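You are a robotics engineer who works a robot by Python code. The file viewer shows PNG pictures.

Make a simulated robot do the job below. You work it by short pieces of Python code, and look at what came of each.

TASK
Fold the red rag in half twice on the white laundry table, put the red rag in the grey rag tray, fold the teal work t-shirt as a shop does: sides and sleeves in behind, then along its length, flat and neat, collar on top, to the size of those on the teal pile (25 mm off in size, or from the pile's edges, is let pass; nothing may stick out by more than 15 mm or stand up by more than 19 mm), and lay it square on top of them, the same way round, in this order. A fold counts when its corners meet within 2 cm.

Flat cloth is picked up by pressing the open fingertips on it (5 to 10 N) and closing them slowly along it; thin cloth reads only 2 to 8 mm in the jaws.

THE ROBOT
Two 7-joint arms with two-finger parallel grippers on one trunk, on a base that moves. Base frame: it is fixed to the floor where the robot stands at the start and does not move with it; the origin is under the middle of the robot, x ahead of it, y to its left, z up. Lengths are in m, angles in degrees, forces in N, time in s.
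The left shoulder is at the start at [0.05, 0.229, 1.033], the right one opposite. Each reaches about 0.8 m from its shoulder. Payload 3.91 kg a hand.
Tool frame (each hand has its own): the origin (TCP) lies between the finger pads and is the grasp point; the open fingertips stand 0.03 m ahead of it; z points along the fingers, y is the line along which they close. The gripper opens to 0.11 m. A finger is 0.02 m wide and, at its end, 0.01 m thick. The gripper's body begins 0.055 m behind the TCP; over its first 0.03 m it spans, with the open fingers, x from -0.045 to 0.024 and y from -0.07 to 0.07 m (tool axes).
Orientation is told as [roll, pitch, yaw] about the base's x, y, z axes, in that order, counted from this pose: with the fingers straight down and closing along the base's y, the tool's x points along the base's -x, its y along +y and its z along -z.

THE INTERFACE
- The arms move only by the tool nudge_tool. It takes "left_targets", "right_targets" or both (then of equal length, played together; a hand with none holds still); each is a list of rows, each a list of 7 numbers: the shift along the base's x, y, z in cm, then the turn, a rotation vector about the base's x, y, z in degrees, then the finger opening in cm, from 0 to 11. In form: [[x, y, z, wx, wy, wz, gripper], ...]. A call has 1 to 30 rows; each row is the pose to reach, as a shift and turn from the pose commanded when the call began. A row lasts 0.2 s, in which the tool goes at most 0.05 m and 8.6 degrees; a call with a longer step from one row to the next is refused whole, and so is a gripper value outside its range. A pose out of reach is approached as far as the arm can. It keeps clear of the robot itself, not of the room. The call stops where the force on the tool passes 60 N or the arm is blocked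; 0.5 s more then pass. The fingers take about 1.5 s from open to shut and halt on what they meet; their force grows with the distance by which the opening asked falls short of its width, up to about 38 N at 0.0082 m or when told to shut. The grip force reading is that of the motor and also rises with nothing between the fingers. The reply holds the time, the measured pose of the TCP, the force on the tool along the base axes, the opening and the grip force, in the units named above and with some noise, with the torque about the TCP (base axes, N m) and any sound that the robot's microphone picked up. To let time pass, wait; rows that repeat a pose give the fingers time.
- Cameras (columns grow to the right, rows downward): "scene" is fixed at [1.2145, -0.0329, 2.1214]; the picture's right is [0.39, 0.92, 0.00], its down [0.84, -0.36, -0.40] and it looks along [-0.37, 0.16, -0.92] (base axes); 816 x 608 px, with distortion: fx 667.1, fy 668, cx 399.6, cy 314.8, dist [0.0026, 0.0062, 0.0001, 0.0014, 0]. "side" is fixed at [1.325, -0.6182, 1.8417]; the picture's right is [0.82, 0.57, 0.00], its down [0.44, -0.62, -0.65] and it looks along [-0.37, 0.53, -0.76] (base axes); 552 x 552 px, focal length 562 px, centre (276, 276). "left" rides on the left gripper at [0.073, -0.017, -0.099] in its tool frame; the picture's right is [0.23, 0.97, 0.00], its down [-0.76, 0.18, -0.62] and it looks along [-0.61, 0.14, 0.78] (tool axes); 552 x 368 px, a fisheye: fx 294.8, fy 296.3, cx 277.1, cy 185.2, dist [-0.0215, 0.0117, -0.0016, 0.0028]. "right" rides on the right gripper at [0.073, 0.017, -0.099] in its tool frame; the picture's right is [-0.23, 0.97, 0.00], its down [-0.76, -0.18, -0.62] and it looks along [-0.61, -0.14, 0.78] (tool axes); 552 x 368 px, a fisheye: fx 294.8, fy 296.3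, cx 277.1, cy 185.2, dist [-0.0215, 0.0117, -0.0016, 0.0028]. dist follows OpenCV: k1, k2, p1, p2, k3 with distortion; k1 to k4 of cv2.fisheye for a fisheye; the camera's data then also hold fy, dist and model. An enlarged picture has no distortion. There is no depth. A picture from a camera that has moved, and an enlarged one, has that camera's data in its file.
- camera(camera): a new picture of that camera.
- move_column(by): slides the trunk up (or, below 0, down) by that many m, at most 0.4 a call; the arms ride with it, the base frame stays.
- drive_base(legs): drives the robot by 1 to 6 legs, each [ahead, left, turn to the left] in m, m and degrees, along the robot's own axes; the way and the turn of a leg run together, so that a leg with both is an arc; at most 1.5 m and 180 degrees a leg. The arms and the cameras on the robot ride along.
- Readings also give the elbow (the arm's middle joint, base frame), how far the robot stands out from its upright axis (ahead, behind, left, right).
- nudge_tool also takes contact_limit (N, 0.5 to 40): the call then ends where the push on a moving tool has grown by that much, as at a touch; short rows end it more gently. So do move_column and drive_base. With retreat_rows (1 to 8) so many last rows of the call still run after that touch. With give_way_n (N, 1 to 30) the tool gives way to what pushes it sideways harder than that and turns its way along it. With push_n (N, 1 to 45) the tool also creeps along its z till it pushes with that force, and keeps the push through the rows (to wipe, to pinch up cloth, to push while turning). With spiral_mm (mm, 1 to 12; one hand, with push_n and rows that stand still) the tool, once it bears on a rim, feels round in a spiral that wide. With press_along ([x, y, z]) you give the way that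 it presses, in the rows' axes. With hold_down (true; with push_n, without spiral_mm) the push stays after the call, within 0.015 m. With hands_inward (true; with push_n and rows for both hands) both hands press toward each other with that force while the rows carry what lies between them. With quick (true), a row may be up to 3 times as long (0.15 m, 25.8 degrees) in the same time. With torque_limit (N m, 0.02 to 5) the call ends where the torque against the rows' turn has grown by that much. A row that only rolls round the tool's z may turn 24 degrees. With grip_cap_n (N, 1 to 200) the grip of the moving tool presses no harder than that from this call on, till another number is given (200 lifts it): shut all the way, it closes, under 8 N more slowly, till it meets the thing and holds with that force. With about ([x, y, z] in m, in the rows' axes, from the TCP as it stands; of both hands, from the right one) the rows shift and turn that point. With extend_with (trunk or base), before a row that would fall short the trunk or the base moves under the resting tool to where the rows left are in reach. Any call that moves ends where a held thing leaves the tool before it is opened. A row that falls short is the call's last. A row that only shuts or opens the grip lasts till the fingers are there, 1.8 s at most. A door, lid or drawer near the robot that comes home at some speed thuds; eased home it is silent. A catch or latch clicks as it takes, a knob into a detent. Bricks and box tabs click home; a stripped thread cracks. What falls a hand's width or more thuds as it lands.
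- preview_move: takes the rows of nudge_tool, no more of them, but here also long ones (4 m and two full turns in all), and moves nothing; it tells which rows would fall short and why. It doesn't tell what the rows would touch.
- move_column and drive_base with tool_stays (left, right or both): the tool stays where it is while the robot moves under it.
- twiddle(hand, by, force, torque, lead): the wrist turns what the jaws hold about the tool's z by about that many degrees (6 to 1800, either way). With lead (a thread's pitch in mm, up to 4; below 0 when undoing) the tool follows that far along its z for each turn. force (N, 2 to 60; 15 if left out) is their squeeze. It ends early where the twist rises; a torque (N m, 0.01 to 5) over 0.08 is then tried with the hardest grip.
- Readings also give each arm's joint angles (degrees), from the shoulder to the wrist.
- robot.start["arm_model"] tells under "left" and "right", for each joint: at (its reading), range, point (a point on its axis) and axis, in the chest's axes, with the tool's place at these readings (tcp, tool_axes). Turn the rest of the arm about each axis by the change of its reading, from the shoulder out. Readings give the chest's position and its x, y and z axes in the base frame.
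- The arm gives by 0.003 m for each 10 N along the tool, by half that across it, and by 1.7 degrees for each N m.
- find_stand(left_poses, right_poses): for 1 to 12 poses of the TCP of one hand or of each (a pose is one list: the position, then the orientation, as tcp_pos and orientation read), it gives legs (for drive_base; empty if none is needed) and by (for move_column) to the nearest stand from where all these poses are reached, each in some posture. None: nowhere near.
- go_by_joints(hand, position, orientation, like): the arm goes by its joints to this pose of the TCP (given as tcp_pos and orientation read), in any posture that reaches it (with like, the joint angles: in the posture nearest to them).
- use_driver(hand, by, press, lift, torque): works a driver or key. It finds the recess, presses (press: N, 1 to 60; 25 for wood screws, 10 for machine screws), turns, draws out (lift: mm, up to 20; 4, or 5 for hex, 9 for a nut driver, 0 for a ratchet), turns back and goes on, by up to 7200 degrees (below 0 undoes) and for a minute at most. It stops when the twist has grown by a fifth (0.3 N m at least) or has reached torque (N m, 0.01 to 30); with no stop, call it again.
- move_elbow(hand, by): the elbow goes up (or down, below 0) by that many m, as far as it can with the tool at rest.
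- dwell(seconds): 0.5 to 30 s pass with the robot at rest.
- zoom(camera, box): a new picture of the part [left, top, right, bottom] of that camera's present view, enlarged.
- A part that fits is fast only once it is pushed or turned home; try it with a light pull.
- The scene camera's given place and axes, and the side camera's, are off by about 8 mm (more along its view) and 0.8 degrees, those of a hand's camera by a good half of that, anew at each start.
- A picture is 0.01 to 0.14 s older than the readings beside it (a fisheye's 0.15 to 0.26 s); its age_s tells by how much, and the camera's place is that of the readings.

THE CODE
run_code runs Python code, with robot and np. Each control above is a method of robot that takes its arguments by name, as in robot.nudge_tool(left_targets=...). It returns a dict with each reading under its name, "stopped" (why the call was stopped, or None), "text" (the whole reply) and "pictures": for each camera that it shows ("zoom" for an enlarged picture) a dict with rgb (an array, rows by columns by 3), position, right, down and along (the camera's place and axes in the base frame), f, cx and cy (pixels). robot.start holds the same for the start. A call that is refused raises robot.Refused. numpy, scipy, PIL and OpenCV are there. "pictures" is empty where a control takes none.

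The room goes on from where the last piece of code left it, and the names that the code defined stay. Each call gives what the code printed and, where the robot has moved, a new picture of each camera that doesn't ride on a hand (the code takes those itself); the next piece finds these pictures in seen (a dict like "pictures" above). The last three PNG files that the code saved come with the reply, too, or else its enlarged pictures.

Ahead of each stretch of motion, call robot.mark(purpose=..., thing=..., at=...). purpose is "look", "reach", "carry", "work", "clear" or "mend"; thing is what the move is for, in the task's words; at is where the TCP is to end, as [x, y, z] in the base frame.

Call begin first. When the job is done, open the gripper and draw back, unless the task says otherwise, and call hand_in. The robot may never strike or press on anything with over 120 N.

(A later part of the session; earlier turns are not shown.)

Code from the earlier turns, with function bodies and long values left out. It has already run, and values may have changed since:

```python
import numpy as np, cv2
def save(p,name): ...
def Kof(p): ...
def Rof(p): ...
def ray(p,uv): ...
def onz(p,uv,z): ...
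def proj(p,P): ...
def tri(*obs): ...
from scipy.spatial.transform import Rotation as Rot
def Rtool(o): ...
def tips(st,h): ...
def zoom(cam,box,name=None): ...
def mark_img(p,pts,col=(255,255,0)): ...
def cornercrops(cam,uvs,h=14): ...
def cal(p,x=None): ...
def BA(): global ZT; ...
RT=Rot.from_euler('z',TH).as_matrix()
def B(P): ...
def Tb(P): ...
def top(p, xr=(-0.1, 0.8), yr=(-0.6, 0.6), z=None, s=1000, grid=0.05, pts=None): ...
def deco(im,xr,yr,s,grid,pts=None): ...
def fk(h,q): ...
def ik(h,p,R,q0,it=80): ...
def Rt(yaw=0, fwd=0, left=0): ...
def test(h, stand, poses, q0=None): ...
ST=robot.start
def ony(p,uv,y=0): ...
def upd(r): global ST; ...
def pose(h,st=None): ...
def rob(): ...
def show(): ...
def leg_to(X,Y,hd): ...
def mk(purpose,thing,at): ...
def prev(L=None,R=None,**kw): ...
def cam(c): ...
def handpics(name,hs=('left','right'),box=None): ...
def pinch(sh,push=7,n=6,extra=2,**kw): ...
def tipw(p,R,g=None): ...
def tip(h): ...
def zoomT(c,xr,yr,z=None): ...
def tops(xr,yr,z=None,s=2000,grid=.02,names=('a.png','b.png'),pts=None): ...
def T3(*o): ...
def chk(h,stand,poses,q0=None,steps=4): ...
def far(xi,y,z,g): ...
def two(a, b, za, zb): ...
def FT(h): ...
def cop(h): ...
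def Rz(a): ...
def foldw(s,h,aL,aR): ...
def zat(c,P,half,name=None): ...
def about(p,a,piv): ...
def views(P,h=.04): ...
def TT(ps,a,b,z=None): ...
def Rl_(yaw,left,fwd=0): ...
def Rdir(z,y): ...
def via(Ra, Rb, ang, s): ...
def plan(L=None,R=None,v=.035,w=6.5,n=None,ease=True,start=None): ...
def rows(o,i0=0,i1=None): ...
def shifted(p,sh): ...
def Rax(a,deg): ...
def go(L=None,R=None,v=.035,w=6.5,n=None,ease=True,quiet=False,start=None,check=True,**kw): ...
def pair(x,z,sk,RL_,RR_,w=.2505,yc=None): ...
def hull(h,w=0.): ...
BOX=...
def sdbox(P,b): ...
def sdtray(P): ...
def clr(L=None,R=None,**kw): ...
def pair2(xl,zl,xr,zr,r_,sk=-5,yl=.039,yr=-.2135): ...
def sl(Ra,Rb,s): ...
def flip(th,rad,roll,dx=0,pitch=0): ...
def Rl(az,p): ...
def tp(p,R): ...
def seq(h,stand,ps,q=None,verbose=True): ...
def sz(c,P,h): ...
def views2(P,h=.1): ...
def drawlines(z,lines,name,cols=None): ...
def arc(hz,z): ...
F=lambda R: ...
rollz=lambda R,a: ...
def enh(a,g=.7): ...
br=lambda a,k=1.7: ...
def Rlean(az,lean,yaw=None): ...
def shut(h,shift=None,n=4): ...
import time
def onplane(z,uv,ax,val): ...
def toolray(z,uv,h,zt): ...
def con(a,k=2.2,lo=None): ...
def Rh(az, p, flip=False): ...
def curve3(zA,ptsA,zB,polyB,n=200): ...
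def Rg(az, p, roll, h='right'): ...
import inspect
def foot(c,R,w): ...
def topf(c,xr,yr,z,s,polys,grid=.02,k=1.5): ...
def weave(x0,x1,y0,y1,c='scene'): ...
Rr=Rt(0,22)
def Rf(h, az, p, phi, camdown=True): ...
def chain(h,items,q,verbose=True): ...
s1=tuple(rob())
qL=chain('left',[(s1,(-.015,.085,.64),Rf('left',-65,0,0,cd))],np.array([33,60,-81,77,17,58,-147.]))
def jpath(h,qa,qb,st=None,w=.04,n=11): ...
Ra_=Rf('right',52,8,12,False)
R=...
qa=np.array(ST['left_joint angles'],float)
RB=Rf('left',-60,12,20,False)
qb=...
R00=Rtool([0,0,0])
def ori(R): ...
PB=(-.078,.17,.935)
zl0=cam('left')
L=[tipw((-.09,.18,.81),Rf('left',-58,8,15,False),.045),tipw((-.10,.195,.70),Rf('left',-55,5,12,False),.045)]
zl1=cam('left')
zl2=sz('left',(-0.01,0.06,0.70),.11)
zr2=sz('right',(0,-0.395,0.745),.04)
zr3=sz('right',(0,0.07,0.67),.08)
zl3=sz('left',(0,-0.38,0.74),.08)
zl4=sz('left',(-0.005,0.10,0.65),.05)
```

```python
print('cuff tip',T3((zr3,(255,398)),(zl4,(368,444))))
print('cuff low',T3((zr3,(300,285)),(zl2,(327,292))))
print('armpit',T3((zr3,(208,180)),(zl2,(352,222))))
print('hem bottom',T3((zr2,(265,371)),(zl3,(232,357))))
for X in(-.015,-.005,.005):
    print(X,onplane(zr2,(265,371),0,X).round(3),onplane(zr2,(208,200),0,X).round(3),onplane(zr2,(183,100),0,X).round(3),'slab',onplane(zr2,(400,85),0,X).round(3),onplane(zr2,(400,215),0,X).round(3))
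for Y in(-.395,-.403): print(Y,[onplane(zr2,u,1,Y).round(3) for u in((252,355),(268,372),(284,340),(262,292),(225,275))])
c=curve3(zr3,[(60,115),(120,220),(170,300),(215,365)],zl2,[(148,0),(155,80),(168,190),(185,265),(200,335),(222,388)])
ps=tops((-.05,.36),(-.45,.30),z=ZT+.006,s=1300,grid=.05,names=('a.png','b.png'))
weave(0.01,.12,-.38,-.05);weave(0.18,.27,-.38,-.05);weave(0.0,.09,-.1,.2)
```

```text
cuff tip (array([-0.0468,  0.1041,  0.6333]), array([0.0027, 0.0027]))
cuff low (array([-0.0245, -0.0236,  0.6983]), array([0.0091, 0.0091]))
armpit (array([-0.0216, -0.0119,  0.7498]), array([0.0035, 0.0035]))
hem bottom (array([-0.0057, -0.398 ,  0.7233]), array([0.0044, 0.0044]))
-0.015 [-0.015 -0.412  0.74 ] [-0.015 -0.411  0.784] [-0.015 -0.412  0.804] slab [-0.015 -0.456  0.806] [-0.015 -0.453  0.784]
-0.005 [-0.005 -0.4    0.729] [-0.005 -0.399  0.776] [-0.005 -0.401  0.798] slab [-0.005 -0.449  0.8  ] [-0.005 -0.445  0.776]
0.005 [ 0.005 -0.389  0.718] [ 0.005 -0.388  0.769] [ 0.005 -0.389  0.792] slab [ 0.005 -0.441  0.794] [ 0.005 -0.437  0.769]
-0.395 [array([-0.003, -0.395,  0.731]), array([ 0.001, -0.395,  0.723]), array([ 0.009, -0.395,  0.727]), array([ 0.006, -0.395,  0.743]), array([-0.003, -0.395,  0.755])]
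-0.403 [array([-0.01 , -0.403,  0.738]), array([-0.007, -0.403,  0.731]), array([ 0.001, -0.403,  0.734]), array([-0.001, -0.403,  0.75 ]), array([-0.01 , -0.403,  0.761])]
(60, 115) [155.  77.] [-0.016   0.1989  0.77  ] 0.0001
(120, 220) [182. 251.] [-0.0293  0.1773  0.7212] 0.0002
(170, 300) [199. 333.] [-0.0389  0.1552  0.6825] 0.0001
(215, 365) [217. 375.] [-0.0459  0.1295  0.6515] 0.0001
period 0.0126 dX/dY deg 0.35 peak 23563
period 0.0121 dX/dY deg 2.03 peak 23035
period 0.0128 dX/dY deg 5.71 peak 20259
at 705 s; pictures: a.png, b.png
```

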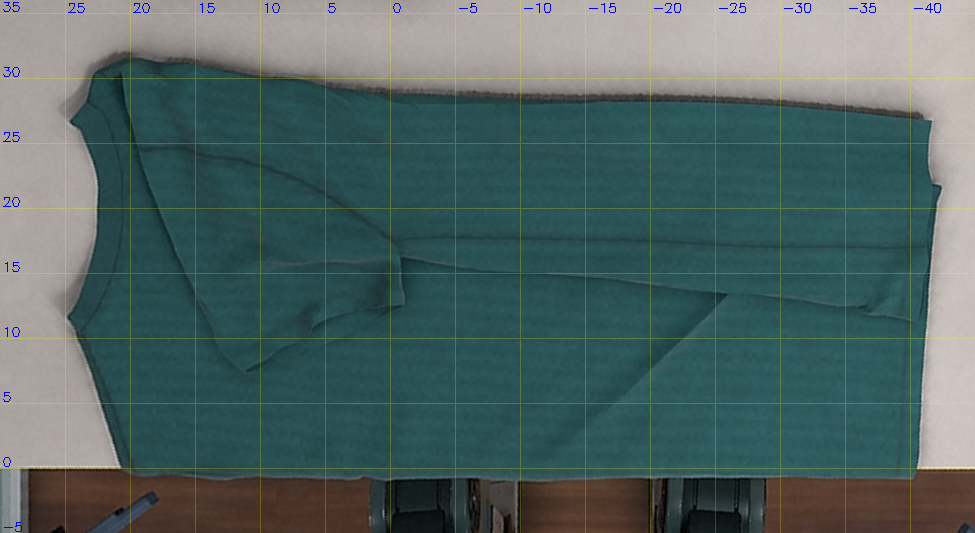

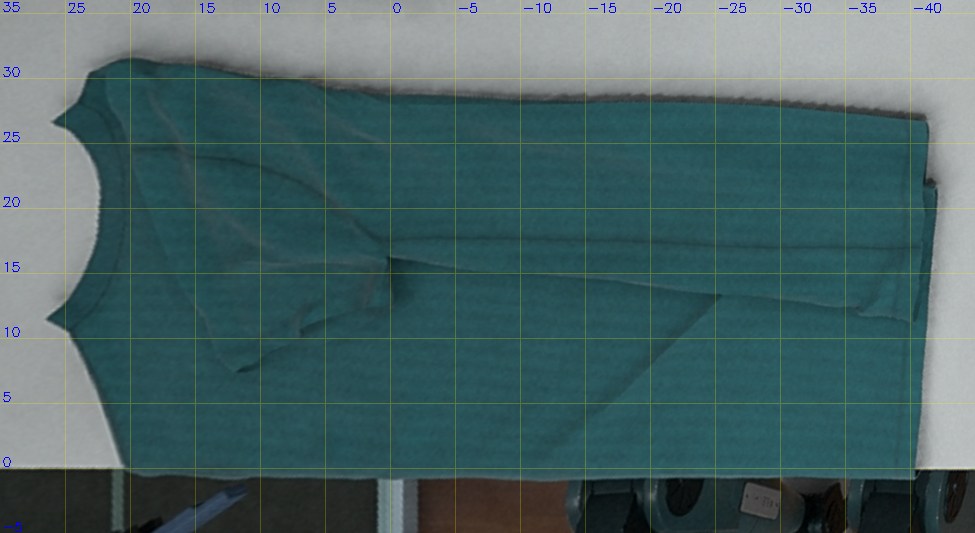

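```python
for X in(0,.02,.03,.04,.05,.06,.08):
    print(X,'R',onplane(zr2,(400,291),0,X).round(3),'L',onplane(zl2,(120,66),0,X).round(3),onplane(zl2,(20,25),0,X).round(3),'L2',onplane(zl2,(120,45),0,X).round(3))
z=sz('left',(0.0,0.24,0.76),.07);save(br(z['rgb'],1.6),'a.png');zA=z
z=sz('right',(0.03,-0.48,0.75),.07);save(br(z['rgb'],1.3),'b.png');zB=z
```

```text
0 R [ 0.    -0.438  0.755] L [0.    0.199 0.767] [0.    0.233 0.766] L2 [0.    0.201 0.772]
0.02 R [ 0.02  -0.422  0.738] L [0.02  0.182 0.766] [0.02  0.221 0.764] L2 [0.02  0.184 0.771]
0.03 R [ 0.03  -0.414  0.729] L [0.03  0.174 0.765] [0.03  0.215 0.763] L2 [0.03  0.176 0.771]
0.04 R [ 0.04  -0.406  0.72 ] L [0.04  0.166 0.764] [0.04  0.209 0.762] L2 [0.04  0.167 0.77 ]
0.05 R [ 0.05  -0.398  0.712] L [0.05  0.157 0.763] [0.05  0.203 0.761] L2 [0.05  0.159 0.77 ]
0.06 R [ 0.06  -0.39   0.703] L [0.06  0.149 0.762] [0.06  0.197 0.76 ] L2 [0.06  0.151 0.769]
0.08 R [ 0.08  -0.374  0.685] L [0.08  0.132 0.76 ] [0.08  0.185 0.758] L2 [0.08  0.134 0.768]
at 705 s; pictures: a.png, b.png
```

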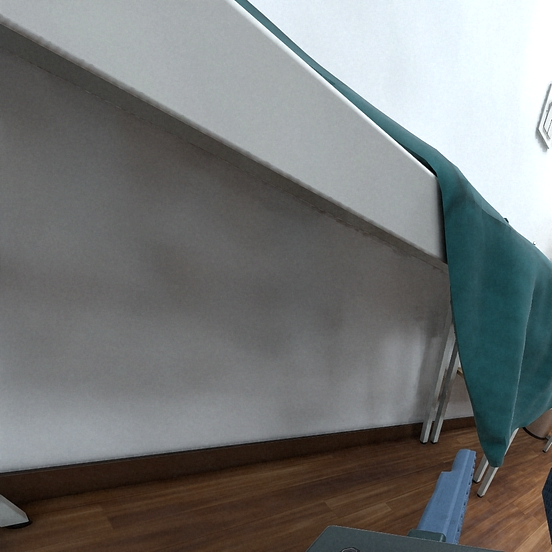

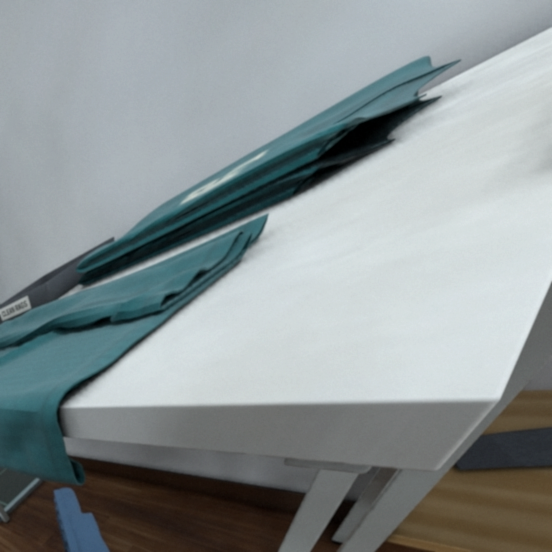

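```python
BOX['slab']=((0,0.745),(-0.556,0.56),(0.769,ZT));BOX['legR']=((0.025,.08),(-.55,-.49),(0,.78));BOX['legL']=((0.025,.08),(.49,.55),(0,.78))
RLg=Rf('left',-74,-3,10,False);RRg=Rf('right',55,0,8,False)
mk('reach','teal work t-shirt',(-0.048,0.107,0.653))
L=[tipw((-.066,.165,.655),Rf('left',-68,0,10,False),.05),tipw((-.040,.080,.655),RLg,.048)]
R=[tipw((-.042,-.44,.741),RRg,.056),tipw((.005,-.374,.738),RRg,.056)]
prev(L,R);clr(L,R)
go(L,R,v=.018)
time.sleep(.5)
save(np.vstack([br(cam('left')['rgb']),br(cam('right')['rgb'],1.4)]),'a.png')
za=sz('left',(-.042,.09,.655),.05);zb=sz('right',(0,-.385,.738),.045);save(np.hstack([br(za['rgb'],1.8),br(zb['rgb'],1.4)]),'b.png')
```

```text
6 rows; every row is in reach
clear {'left': {'body-slab': 0.039}, 'right': {'body-slab': 0.014, 'body-legR': 0.01, 'fing-slab': 0.024, 'fing-legR': 0.03}}
t 707.5 stopped None robot [-0.357 -0.124  0.05   1.101]
  left [-0.048   0.1087  0.6538] z [ 0.28 -0.96  0.05] y [-0.95 -0.27  0.17] w 0.0488 F [-0.3 -0.1 -0.6] gf 0.1 elb [-0.23  0.34  0.91] [  22   53  -87   66   15   73 -149]
  right [-0.0125 -0.3985  0.7386] z [0.57 0.82 0.  ] y [ 0.81 -0.57 -0.14] w 0.0548 F [-0.6 -0.2 -0.4] gf 0.1 elb [-0.25 -0.64  1.  ] [  28   71  -90   92   37   58 -161]
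at 708 s; pictures: scene, side, a.png, b.png
```

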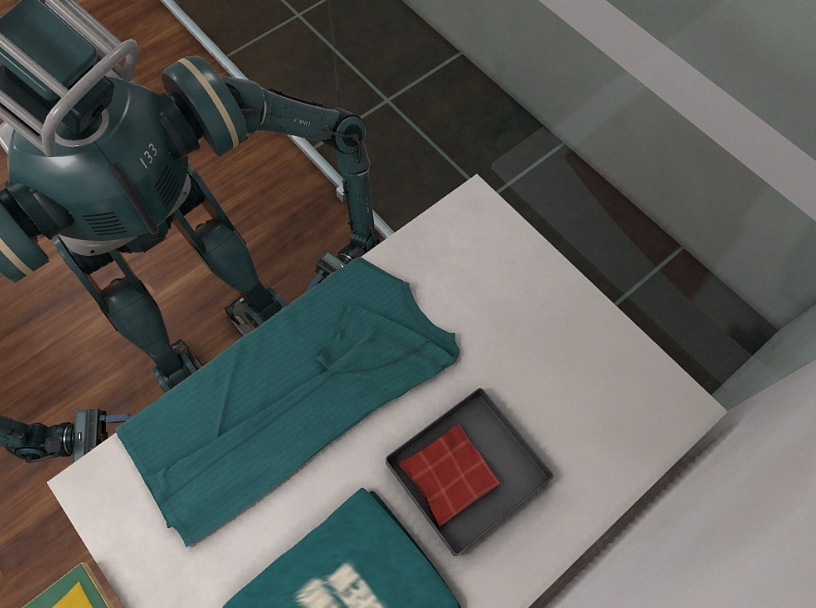

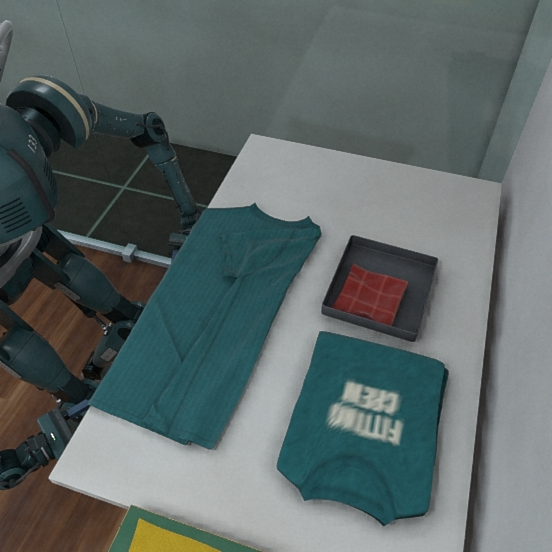

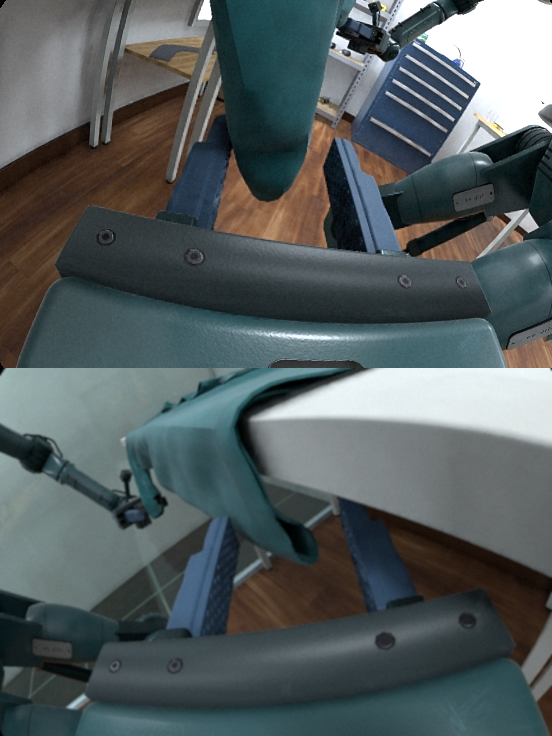

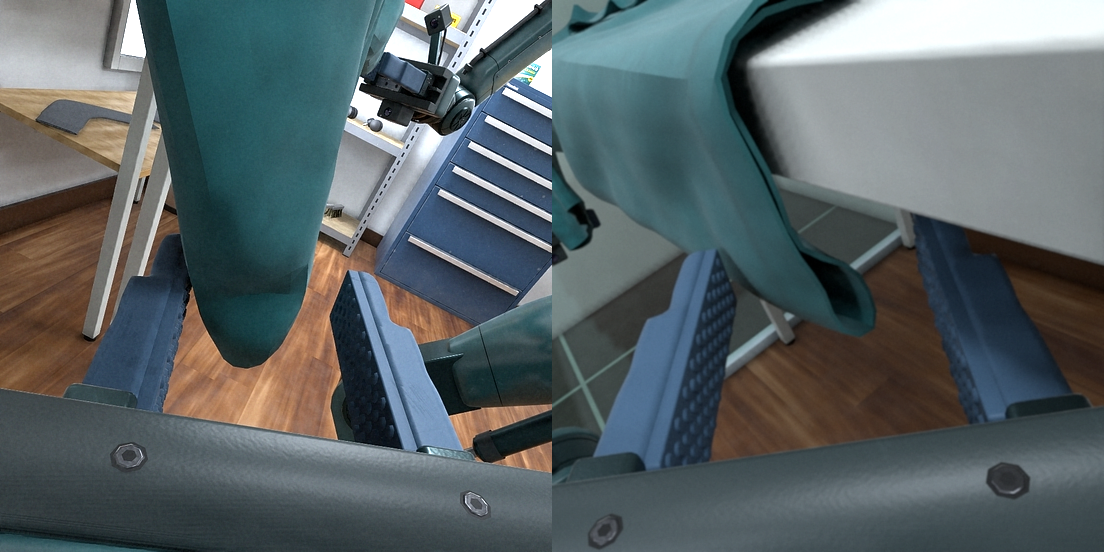

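```python
for h,(p1,u1),(p2,u2) in (('right',(zr2,(268,372)),(zb,(310,335))),('right',(zr2,(262,291)),(zb,(300,262))),('left',(zl4,(368,444)),(za,(243,367)))):
    X,e=T3((p1,u1),(p2,u2));P,R=pose(h);print(h,X,e,'tool',(R.T@(X-P)).round(4))
```

```text
right [ 0.0008 -0.3949  0.7224] [0.0002 0.0002] tool [-0.0148  0.011   0.0106]
right [ 0.0061 -0.395   0.744 ] [0.0003 0.0003] tool [0.0072 0.0123 0.0136]
left [-0.0453  0.0951  0.6262] [0.0002 0.0002] tool [-0.028  -0.0038  0.0124]
at 708 s; pictures: none, as the robot has not moved
```

```python
go([tipw((-.038,.072,.649),RLg,.035),tipw((-.038,.072,.649),RLg,0)],[tipw((.005,-.363,.735),RRg,.048),tipw((.004,-.363,.735),RRg,0)],n=6,quiet=True)
upd(robot.nudge_tool(left_targets=[[0]*7]*2,right_targets=[[0]*7]*2));show()
za=sz('left',(-.042,.09,.655),.05);zb=sz('right',(0,-.385,.738),.045);save(np.hstack([br(za['rgb'],1.8),br(zb['rgb'],1.4)]),'b.png')
zc=sz('right',(-.04,.07,.68),.1);save(br(zc['rgb'],1.4),'c.png')
```

```text
t 715.8 stopped None robot [-0.357 -0.124  0.05   1.101]
  left [-0.0456  0.1006  0.647 ] z [ 0.27 -0.96  0.05] y [-0.95 -0.26  0.17] w 0.0026 F [-0.4  0.2 -0.6] gf 38.2 elb [-0.22  0.33  0.91] [  23   51  -87   64   14   73 -149]
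  right [-0.0129 -0.3874  0.7343] z [ 0.57  0.82 -0.  ] y [ 0.81 -0.57 -0.14] w 0.0026 F [-0.4 -0.2 -0.3] gf 38.0 elb [-0.25 -0.64  0.99] [  27   70  -90   92   37   56 -163]
at 716 s; pictures: scene, side, b.png, c.png
```

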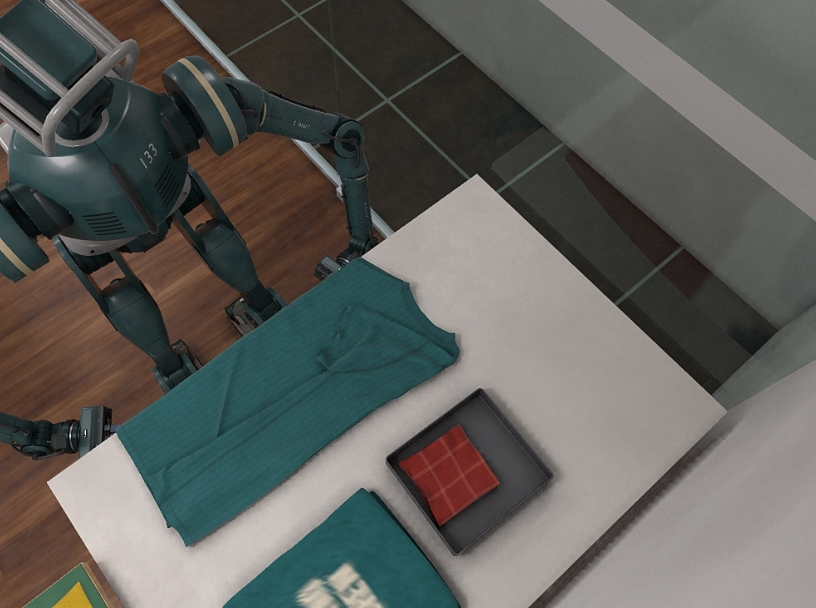

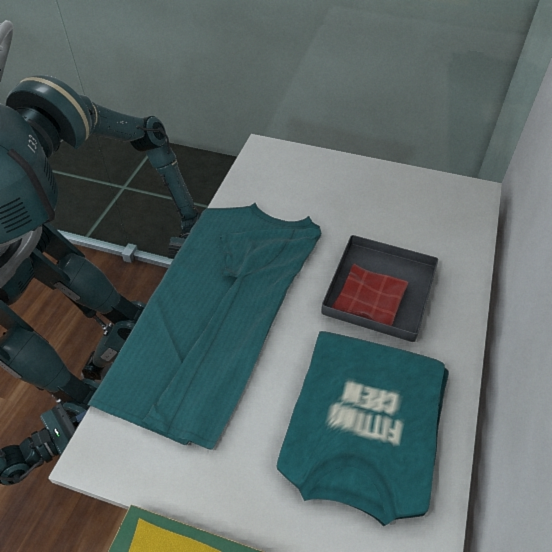

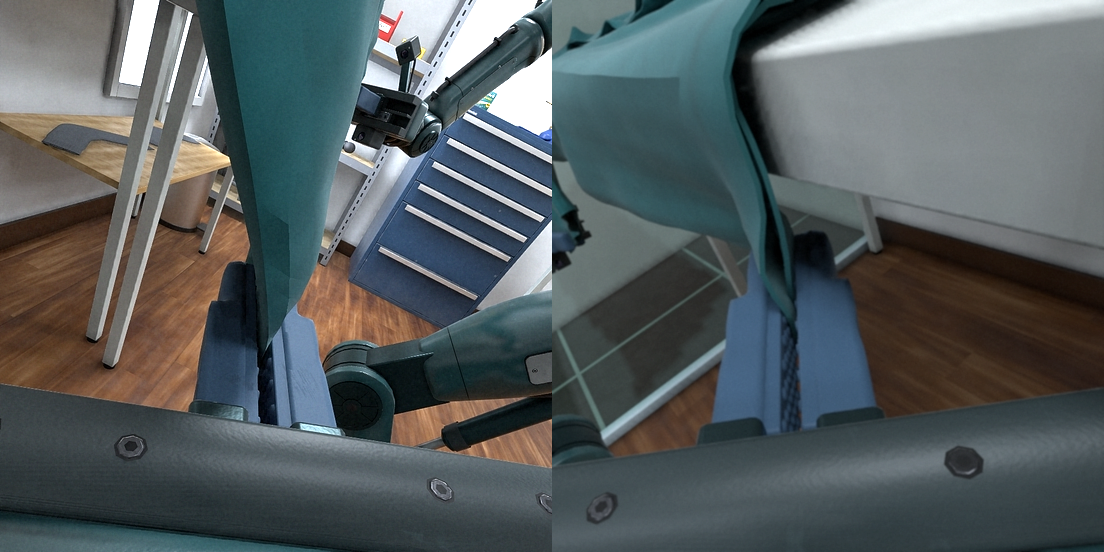

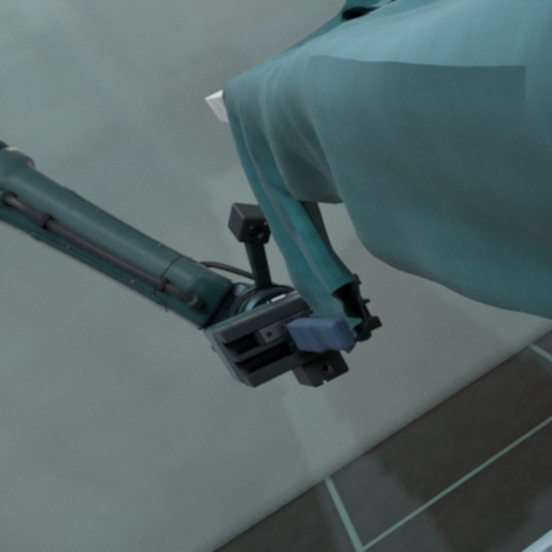

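```python
fl=lambda X,Y,z,az,p,phi:tipw((X,Y,z),Rf('left',az,p,phi,False),0)
fr=lambda X,Y,z,az,p,phi:tipw((X,Y,z),Rf('right',az,p,phi,False),0)
L=[fl(-.095,.072,.70,-74,-2,62),fl(-.12,.071,.79,-76,0,120),fl(-.085,.068,.895,-80,5,160),fl(0.0,.064,.962,-84,8,178),fl(.035,.062,.968,-85,10,186)]
R=[fr(-.035,-.364,.75,57,0,55),fr(-.055,-.365,.79,62,3,112),fr(-.042,-.366,.838,68,10,155),fr(-.012,-.367,.858,74,16,176),fr(.003,-.367,.862,76,18,184)]
prev(L,R,w=7.5);clr(L,R)
mk('work','teal work t-shirt',(0.032,0.091,0.973))
go(L,R,v=.03,w=7.5)
time.sleep(.7)
ps=tops((-.1,.36),(-.45,.30),z=ZT+.006,s=1300,grid=.05,names=('a.png',None))
zb=sz('side',(0.03,0.06,0.89),.16);zc=sz('scene',(0.03,0.06,0.89),.14);za=sz('side',(0.02,-0.35,0.83),.10)
save(np.hstack([con(za['rgb']),con(zb['rgb'])]),'b.png');save(con(zc['rgb']),'c.png')
```

```text
29 rows; every row is in reach
clear {'left': {}, 'right': {'body-slab': 0.014, 'body-legR': 0.019, 'fing-slab': 0.023}}
t 722.3 stopped None robot [-0.357 -0.124  0.05   1.1  ]
  left [0.0323 0.0909 0.9734] z [ 0.08 -0.98 -0.17] y [ 0.99  0.1  -0.1 ] w 0.0026 F [-0.5 -0.  -0.8] gf 37.7 elb [-0.24  0.41  1.07] [ 64  81 -79 111 -12  54  88]
  right [-0.0041 -0.3949  0.8717] z [ 0.23  0.92 -0.31] y [-0.96  0.26  0.07] w 0.0026 F [-0.7 -0.4 -1. ] gf 38.3 elb [-0.29 -0.66  1.08] [ 47  89 -80 111 -11  47  70]
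at 723 s; pictures: scene, side, a.png, b.png, c.png
```

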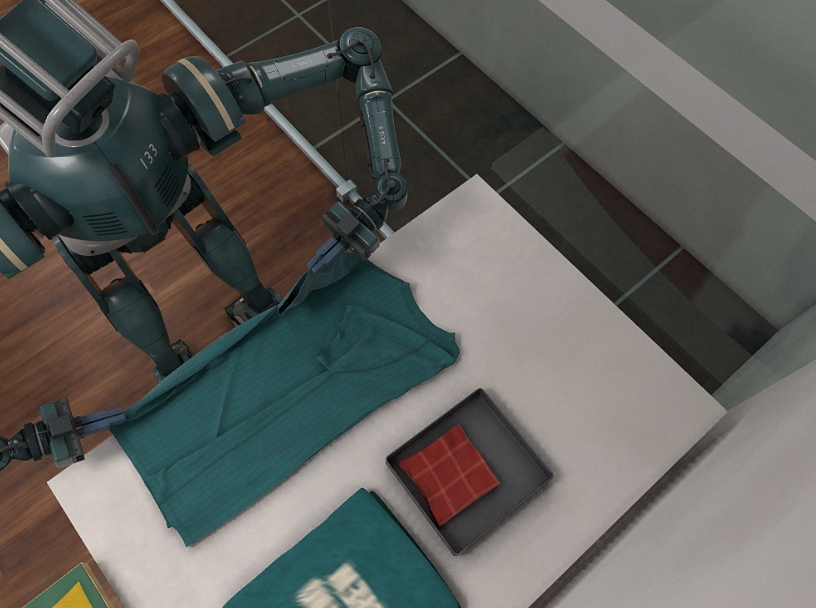

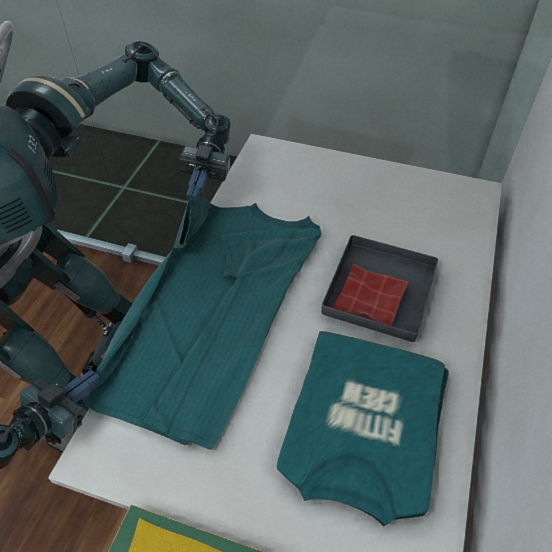

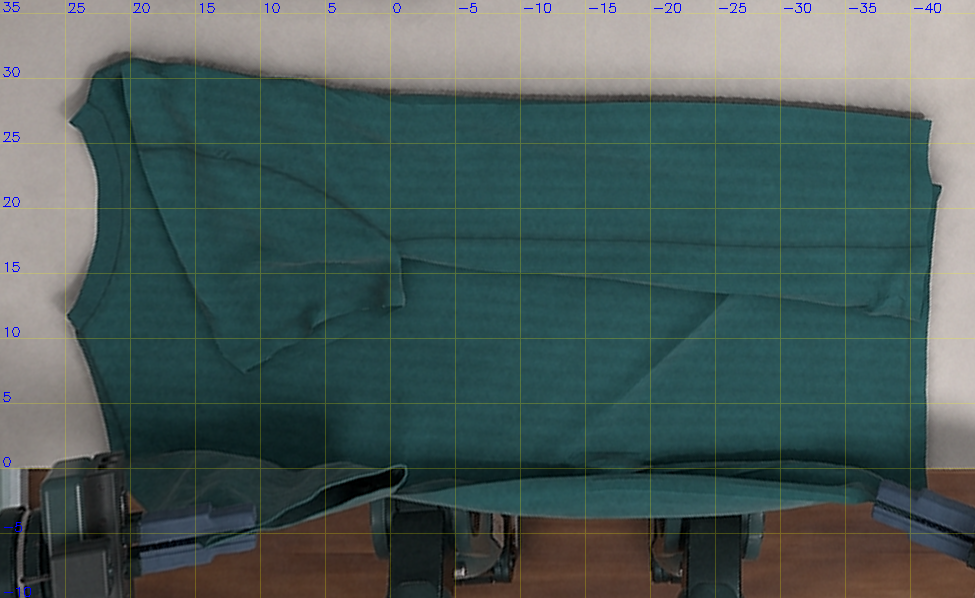

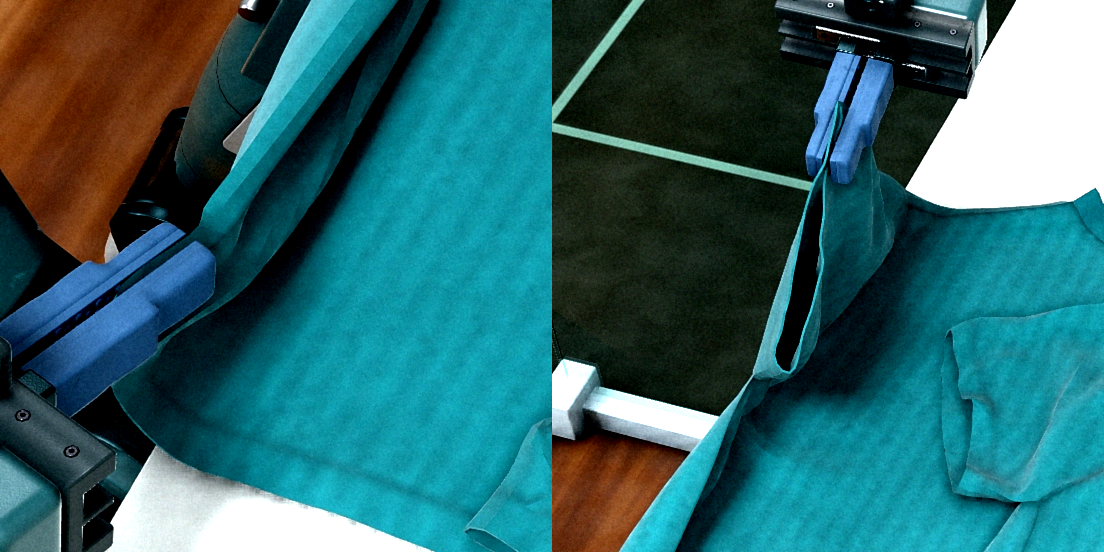

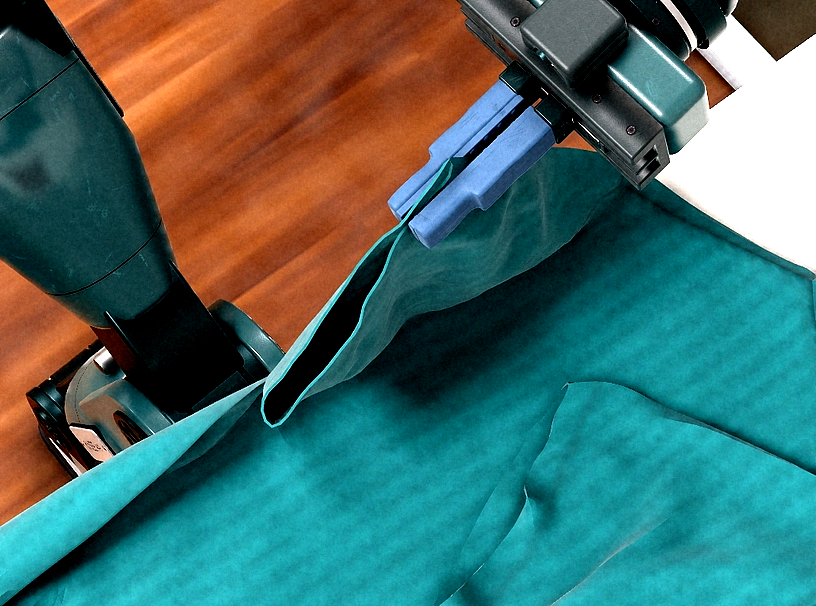

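```python
L=[fl(.11,.059,.925,-85,20,210),fl(.175,.056,.862,-83,30,238)]
R=[fr(.03,-.369,.86,77,24,208),fr(.057,-.37,.842,78,30,232)]
prev(L,R,w=7.5);clr(L,R)
mk('work','teal work t-shirt',(0.21,0.077,0.842))
go(L,R,v=.025,w=7.5)
time.sleep(.7)
ps=tops((-.1,.36),(-.45,.30),z=ZT+.006,s=1300,grid=.05,names=('a.png',None))
zb=sz('side',(0.1,0.06,0.84),.16);zc=sz('scene',(0.1,0.06,0.84),.14);za=sz('side',(0.04,-0.33,0.82),.11)
save(np.hstack([con(za['rgb']),con(zb['rgb'])]),'b.png');save(con(zc['rgb']),'c.png')
```

```text
9 rows; every row is in reach
clear {'left': {}, 'right': {'body-slab': 0.026, 'fing-slab': 0.032}}
t 725.1 stopped None robot [-0.357 -0.124  0.05   1.1  ]
  left [0.1717 0.082  0.8771] z [ 0.1  -0.86 -0.5 ] y [ 0.48  0.48 -0.73] w 0.0026 F [-0.6 -0.  -0.6] gf 37.9 elb [-0.12  0.35  1.05] [ 77  55 -93  79 -31  55 149]
  right [ 0.0516 -0.3956  0.8567] z [ 0.18  0.85 -0.5 ] y [-0.52  0.51  0.68] w 0.0026 F [-0.7 -0.4 -0.2] gf 38.4 elb [-0.24 -0.65  1.06] [ 55  80 -78 103 -34  49 140]
at 725 s; pictures: scene, side, a.png, b.png, c.png
```

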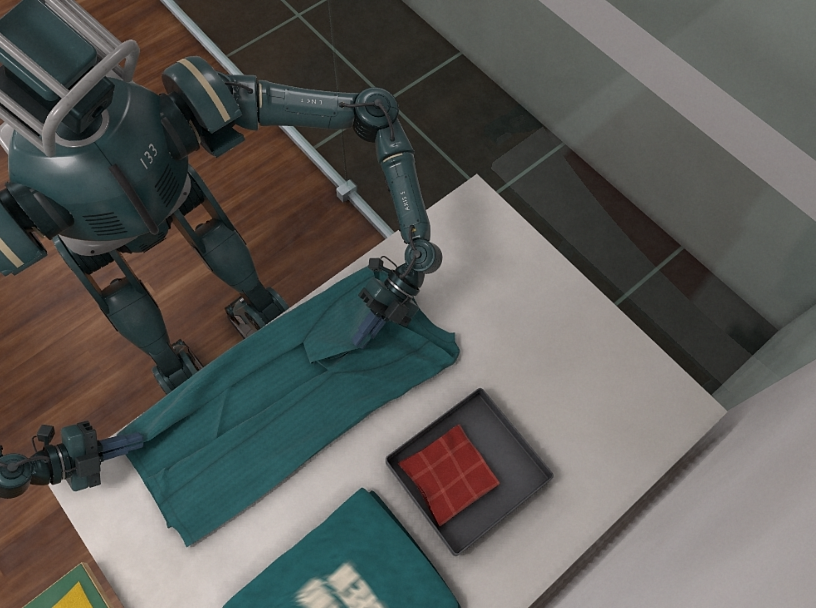

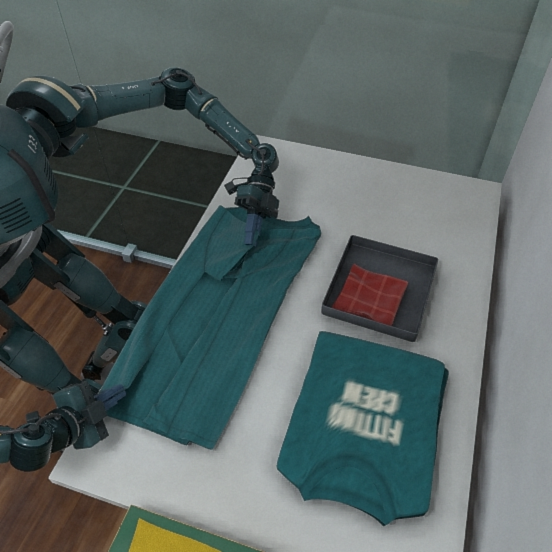

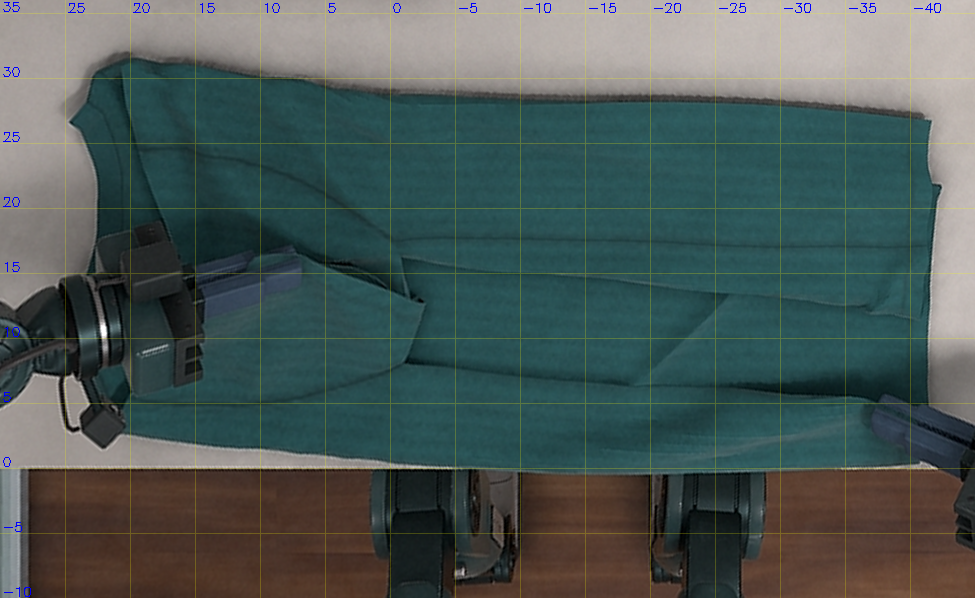

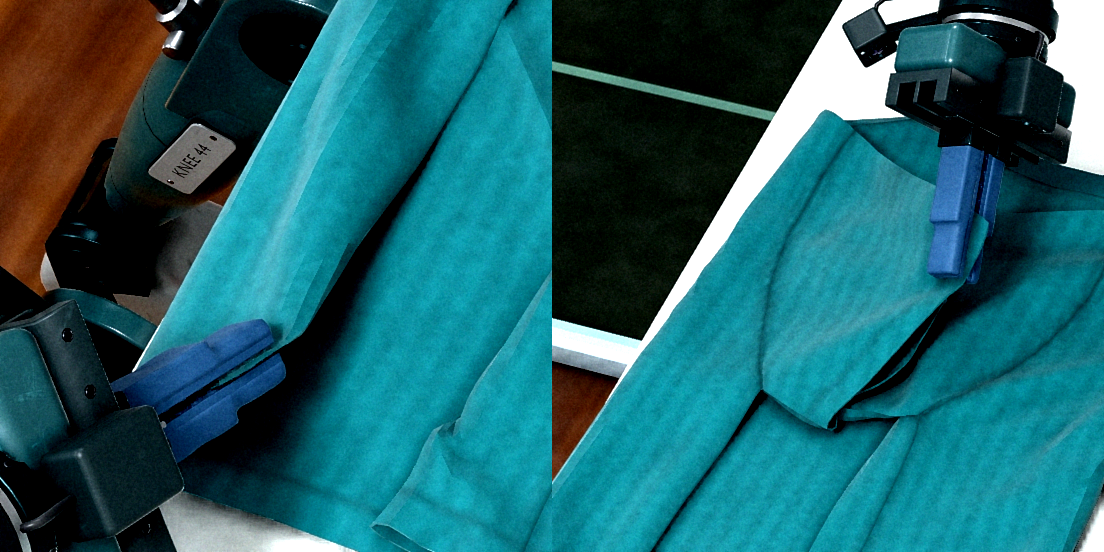

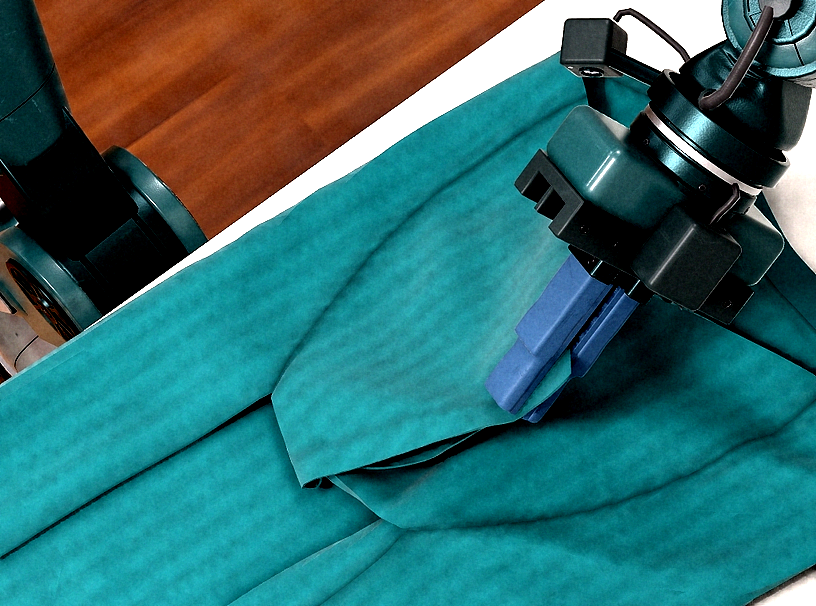

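```python
L=[fl(.19,.058,.872,-88,16,245),fl(.212,.06,.862,-90,16,252)]
R=[fr(.063,-.371,.838,78,31,238),fr(.07,-.372,.832,78,33,244)]
prev(L,R,w=7.5);clr(L,R)
go(L,R,v=.015,w=7.5)
time.sleep(.7)
ps=tops((-.1,.36),(-.45,.30),z=ZT+.012,s=1300,grid=.05,names=('a.png',None))
zb=sz('side',(0.13,0.06,0.84),.15);zc=sz('scene',(0.14,0.04,0.84),.11);za=sz('side',(0.04,-0.33,0.82),.11)
save(np.hstack([con(za['rgb']),con(zb['rgb'])]),'b.png');save(con(zc['rgb']),'c.png')
```

```text
4 rows; every row is in reach
clear {'left': {'body-slab': 0.016}, 'right': {'body-slab': 0.019, 'body-legR': 0.037, 'fing-slab': 0.023}}
t 726.7 stopped None robot [-0.357 -0.124  0.05   1.1  ]
  left [0.2112 0.0886 0.8704] z [ 0.   -0.96 -0.28] y [ 0.3   0.26 -0.92] w 0.0026 F [-0.6 -0.  -0.5] gf 38.0 elb [-0.07  0.29  1.02] [ 70  41 -88  49 -17  77 147]
  right [ 0.0645 -0.3966  0.8487] z [ 0.18  0.82 -0.55] y [-0.33  0.57  0.75] w 0.0026 F [-0.7 -0.4 -0.2] gf 38.4 elb [-0.23 -0.65  1.06] [ 58  77 -80 101 -38  49 156]
at 727 s; pictures: scene, side, a.png, b.png, c.png
```

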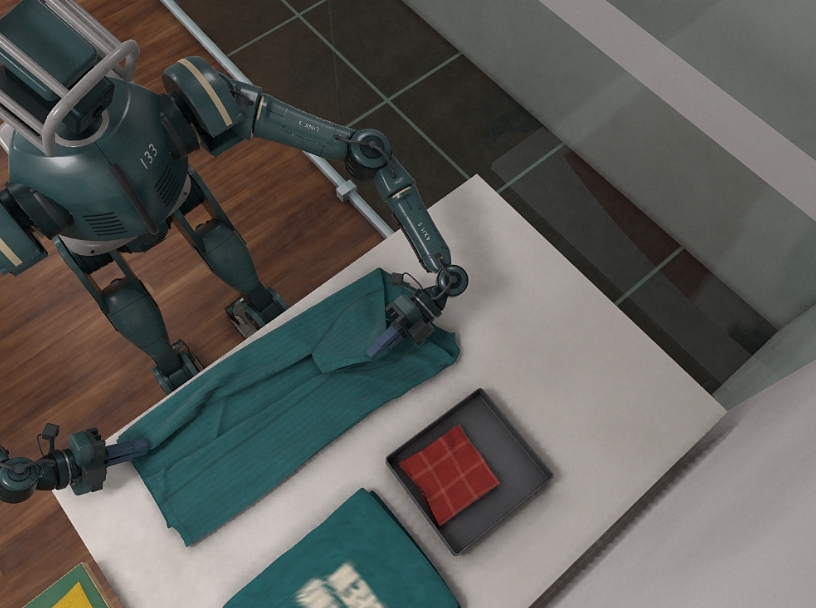

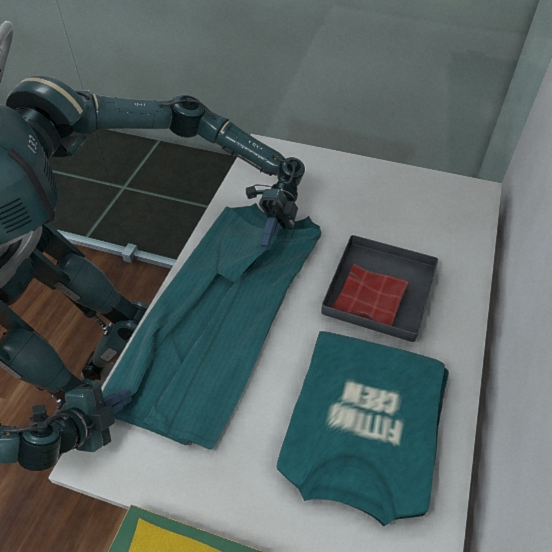

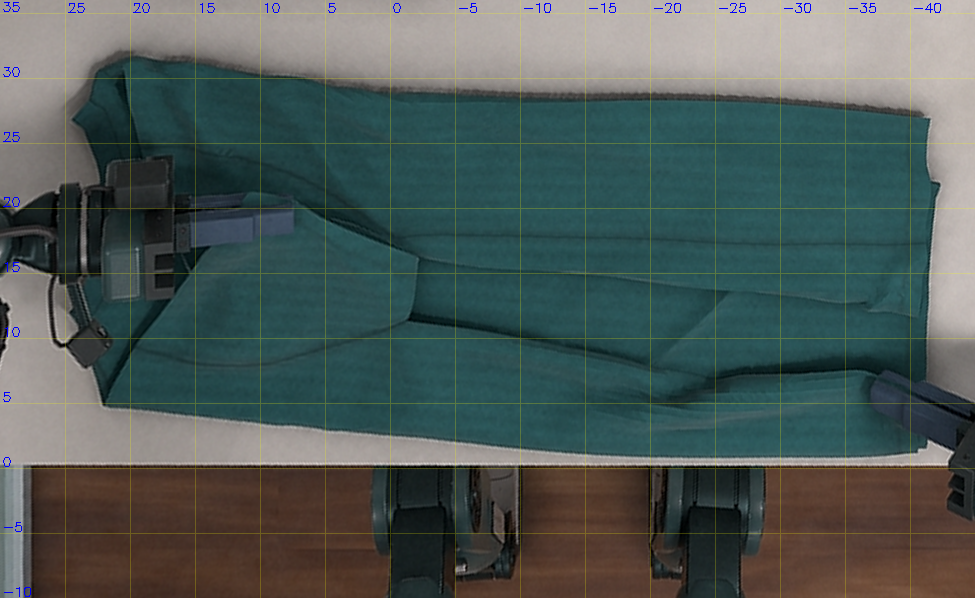

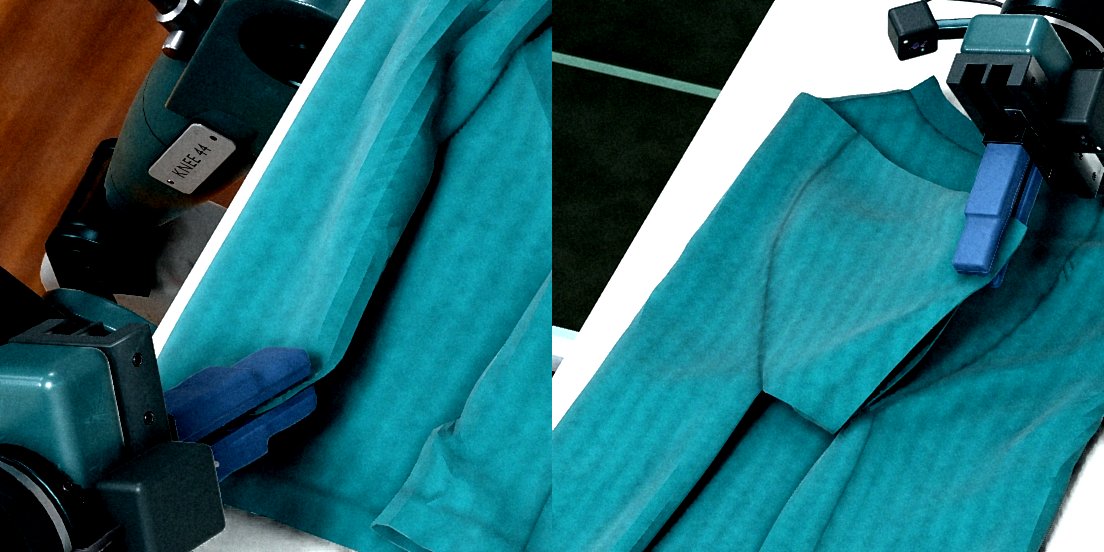

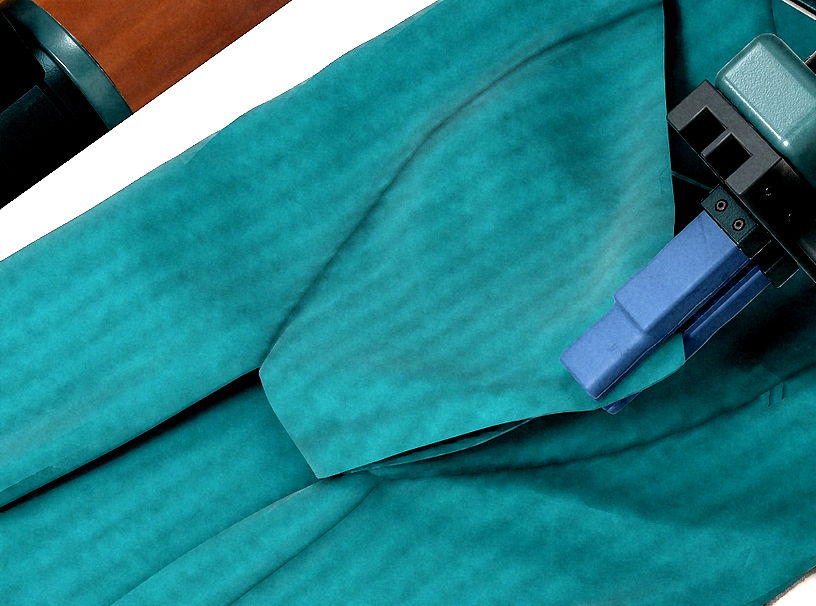

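```python
L=[fl(.218,.06,.847,-88,27,254),fl(.222,.06,.832,-86,36,256)]
R=[fr(.079,-.378,.826,78,36,246),fr(.086,-.383,.82,78,38,248)]
prev(L,R,w=7.5);clr(L,R)
go(L,R,v=.012,w=7.5)
time.sleep(.5)
ps=tops((-.1,.36),(-.45,.30),z=ZT+.012,s=1300,grid=.05,names=('a.png',None))
zb=sz('side',(0.15,0.06,0.83),.15);zc=sz('scene',(0.06,-0.28,0.82),.13);za=sz('side',(0.05,-0.30,0.82),.13)
save(np.hstack([con(za['rgb']),con(zb['rgb'])]),'b.png');save(con(zc['rgb']),'c.png')
```

```text
4 rows; every row is in reach
clear {'left': {'body-slab': 0.016, 'fing-slab': 0.024}, 'right': {'body-slab': 0.016, 'body-legR': 0.034, 'fing-slab': 0.012}}
t 728.1 stopped None robot [-0.357 -0.124  0.05   1.1  ]
  left [0.2213 0.0853 0.8495] z [ 0.06 -0.81 -0.58] y [ 0.2   0.58 -0.79] w 0.0026 F [-0.6  0.3 -0.4] gf 38.3 elb [-0.07  0.3   1.05] [ 79  43 -98  58 -30  64 162]
  right [ 0.0812 -0.4056  0.8382] z [ 0.17  0.77 -0.61] y [-0.25  0.64  0.73] w 0.0026 F [-0.5 -0.  -0.3] gf 37.9 elb [-0.22 -0.65  1.05] [ 61  74 -81  97 -45  51 164]
at 728 s; pictures: scene, side, a.png, b.png, c.png
```

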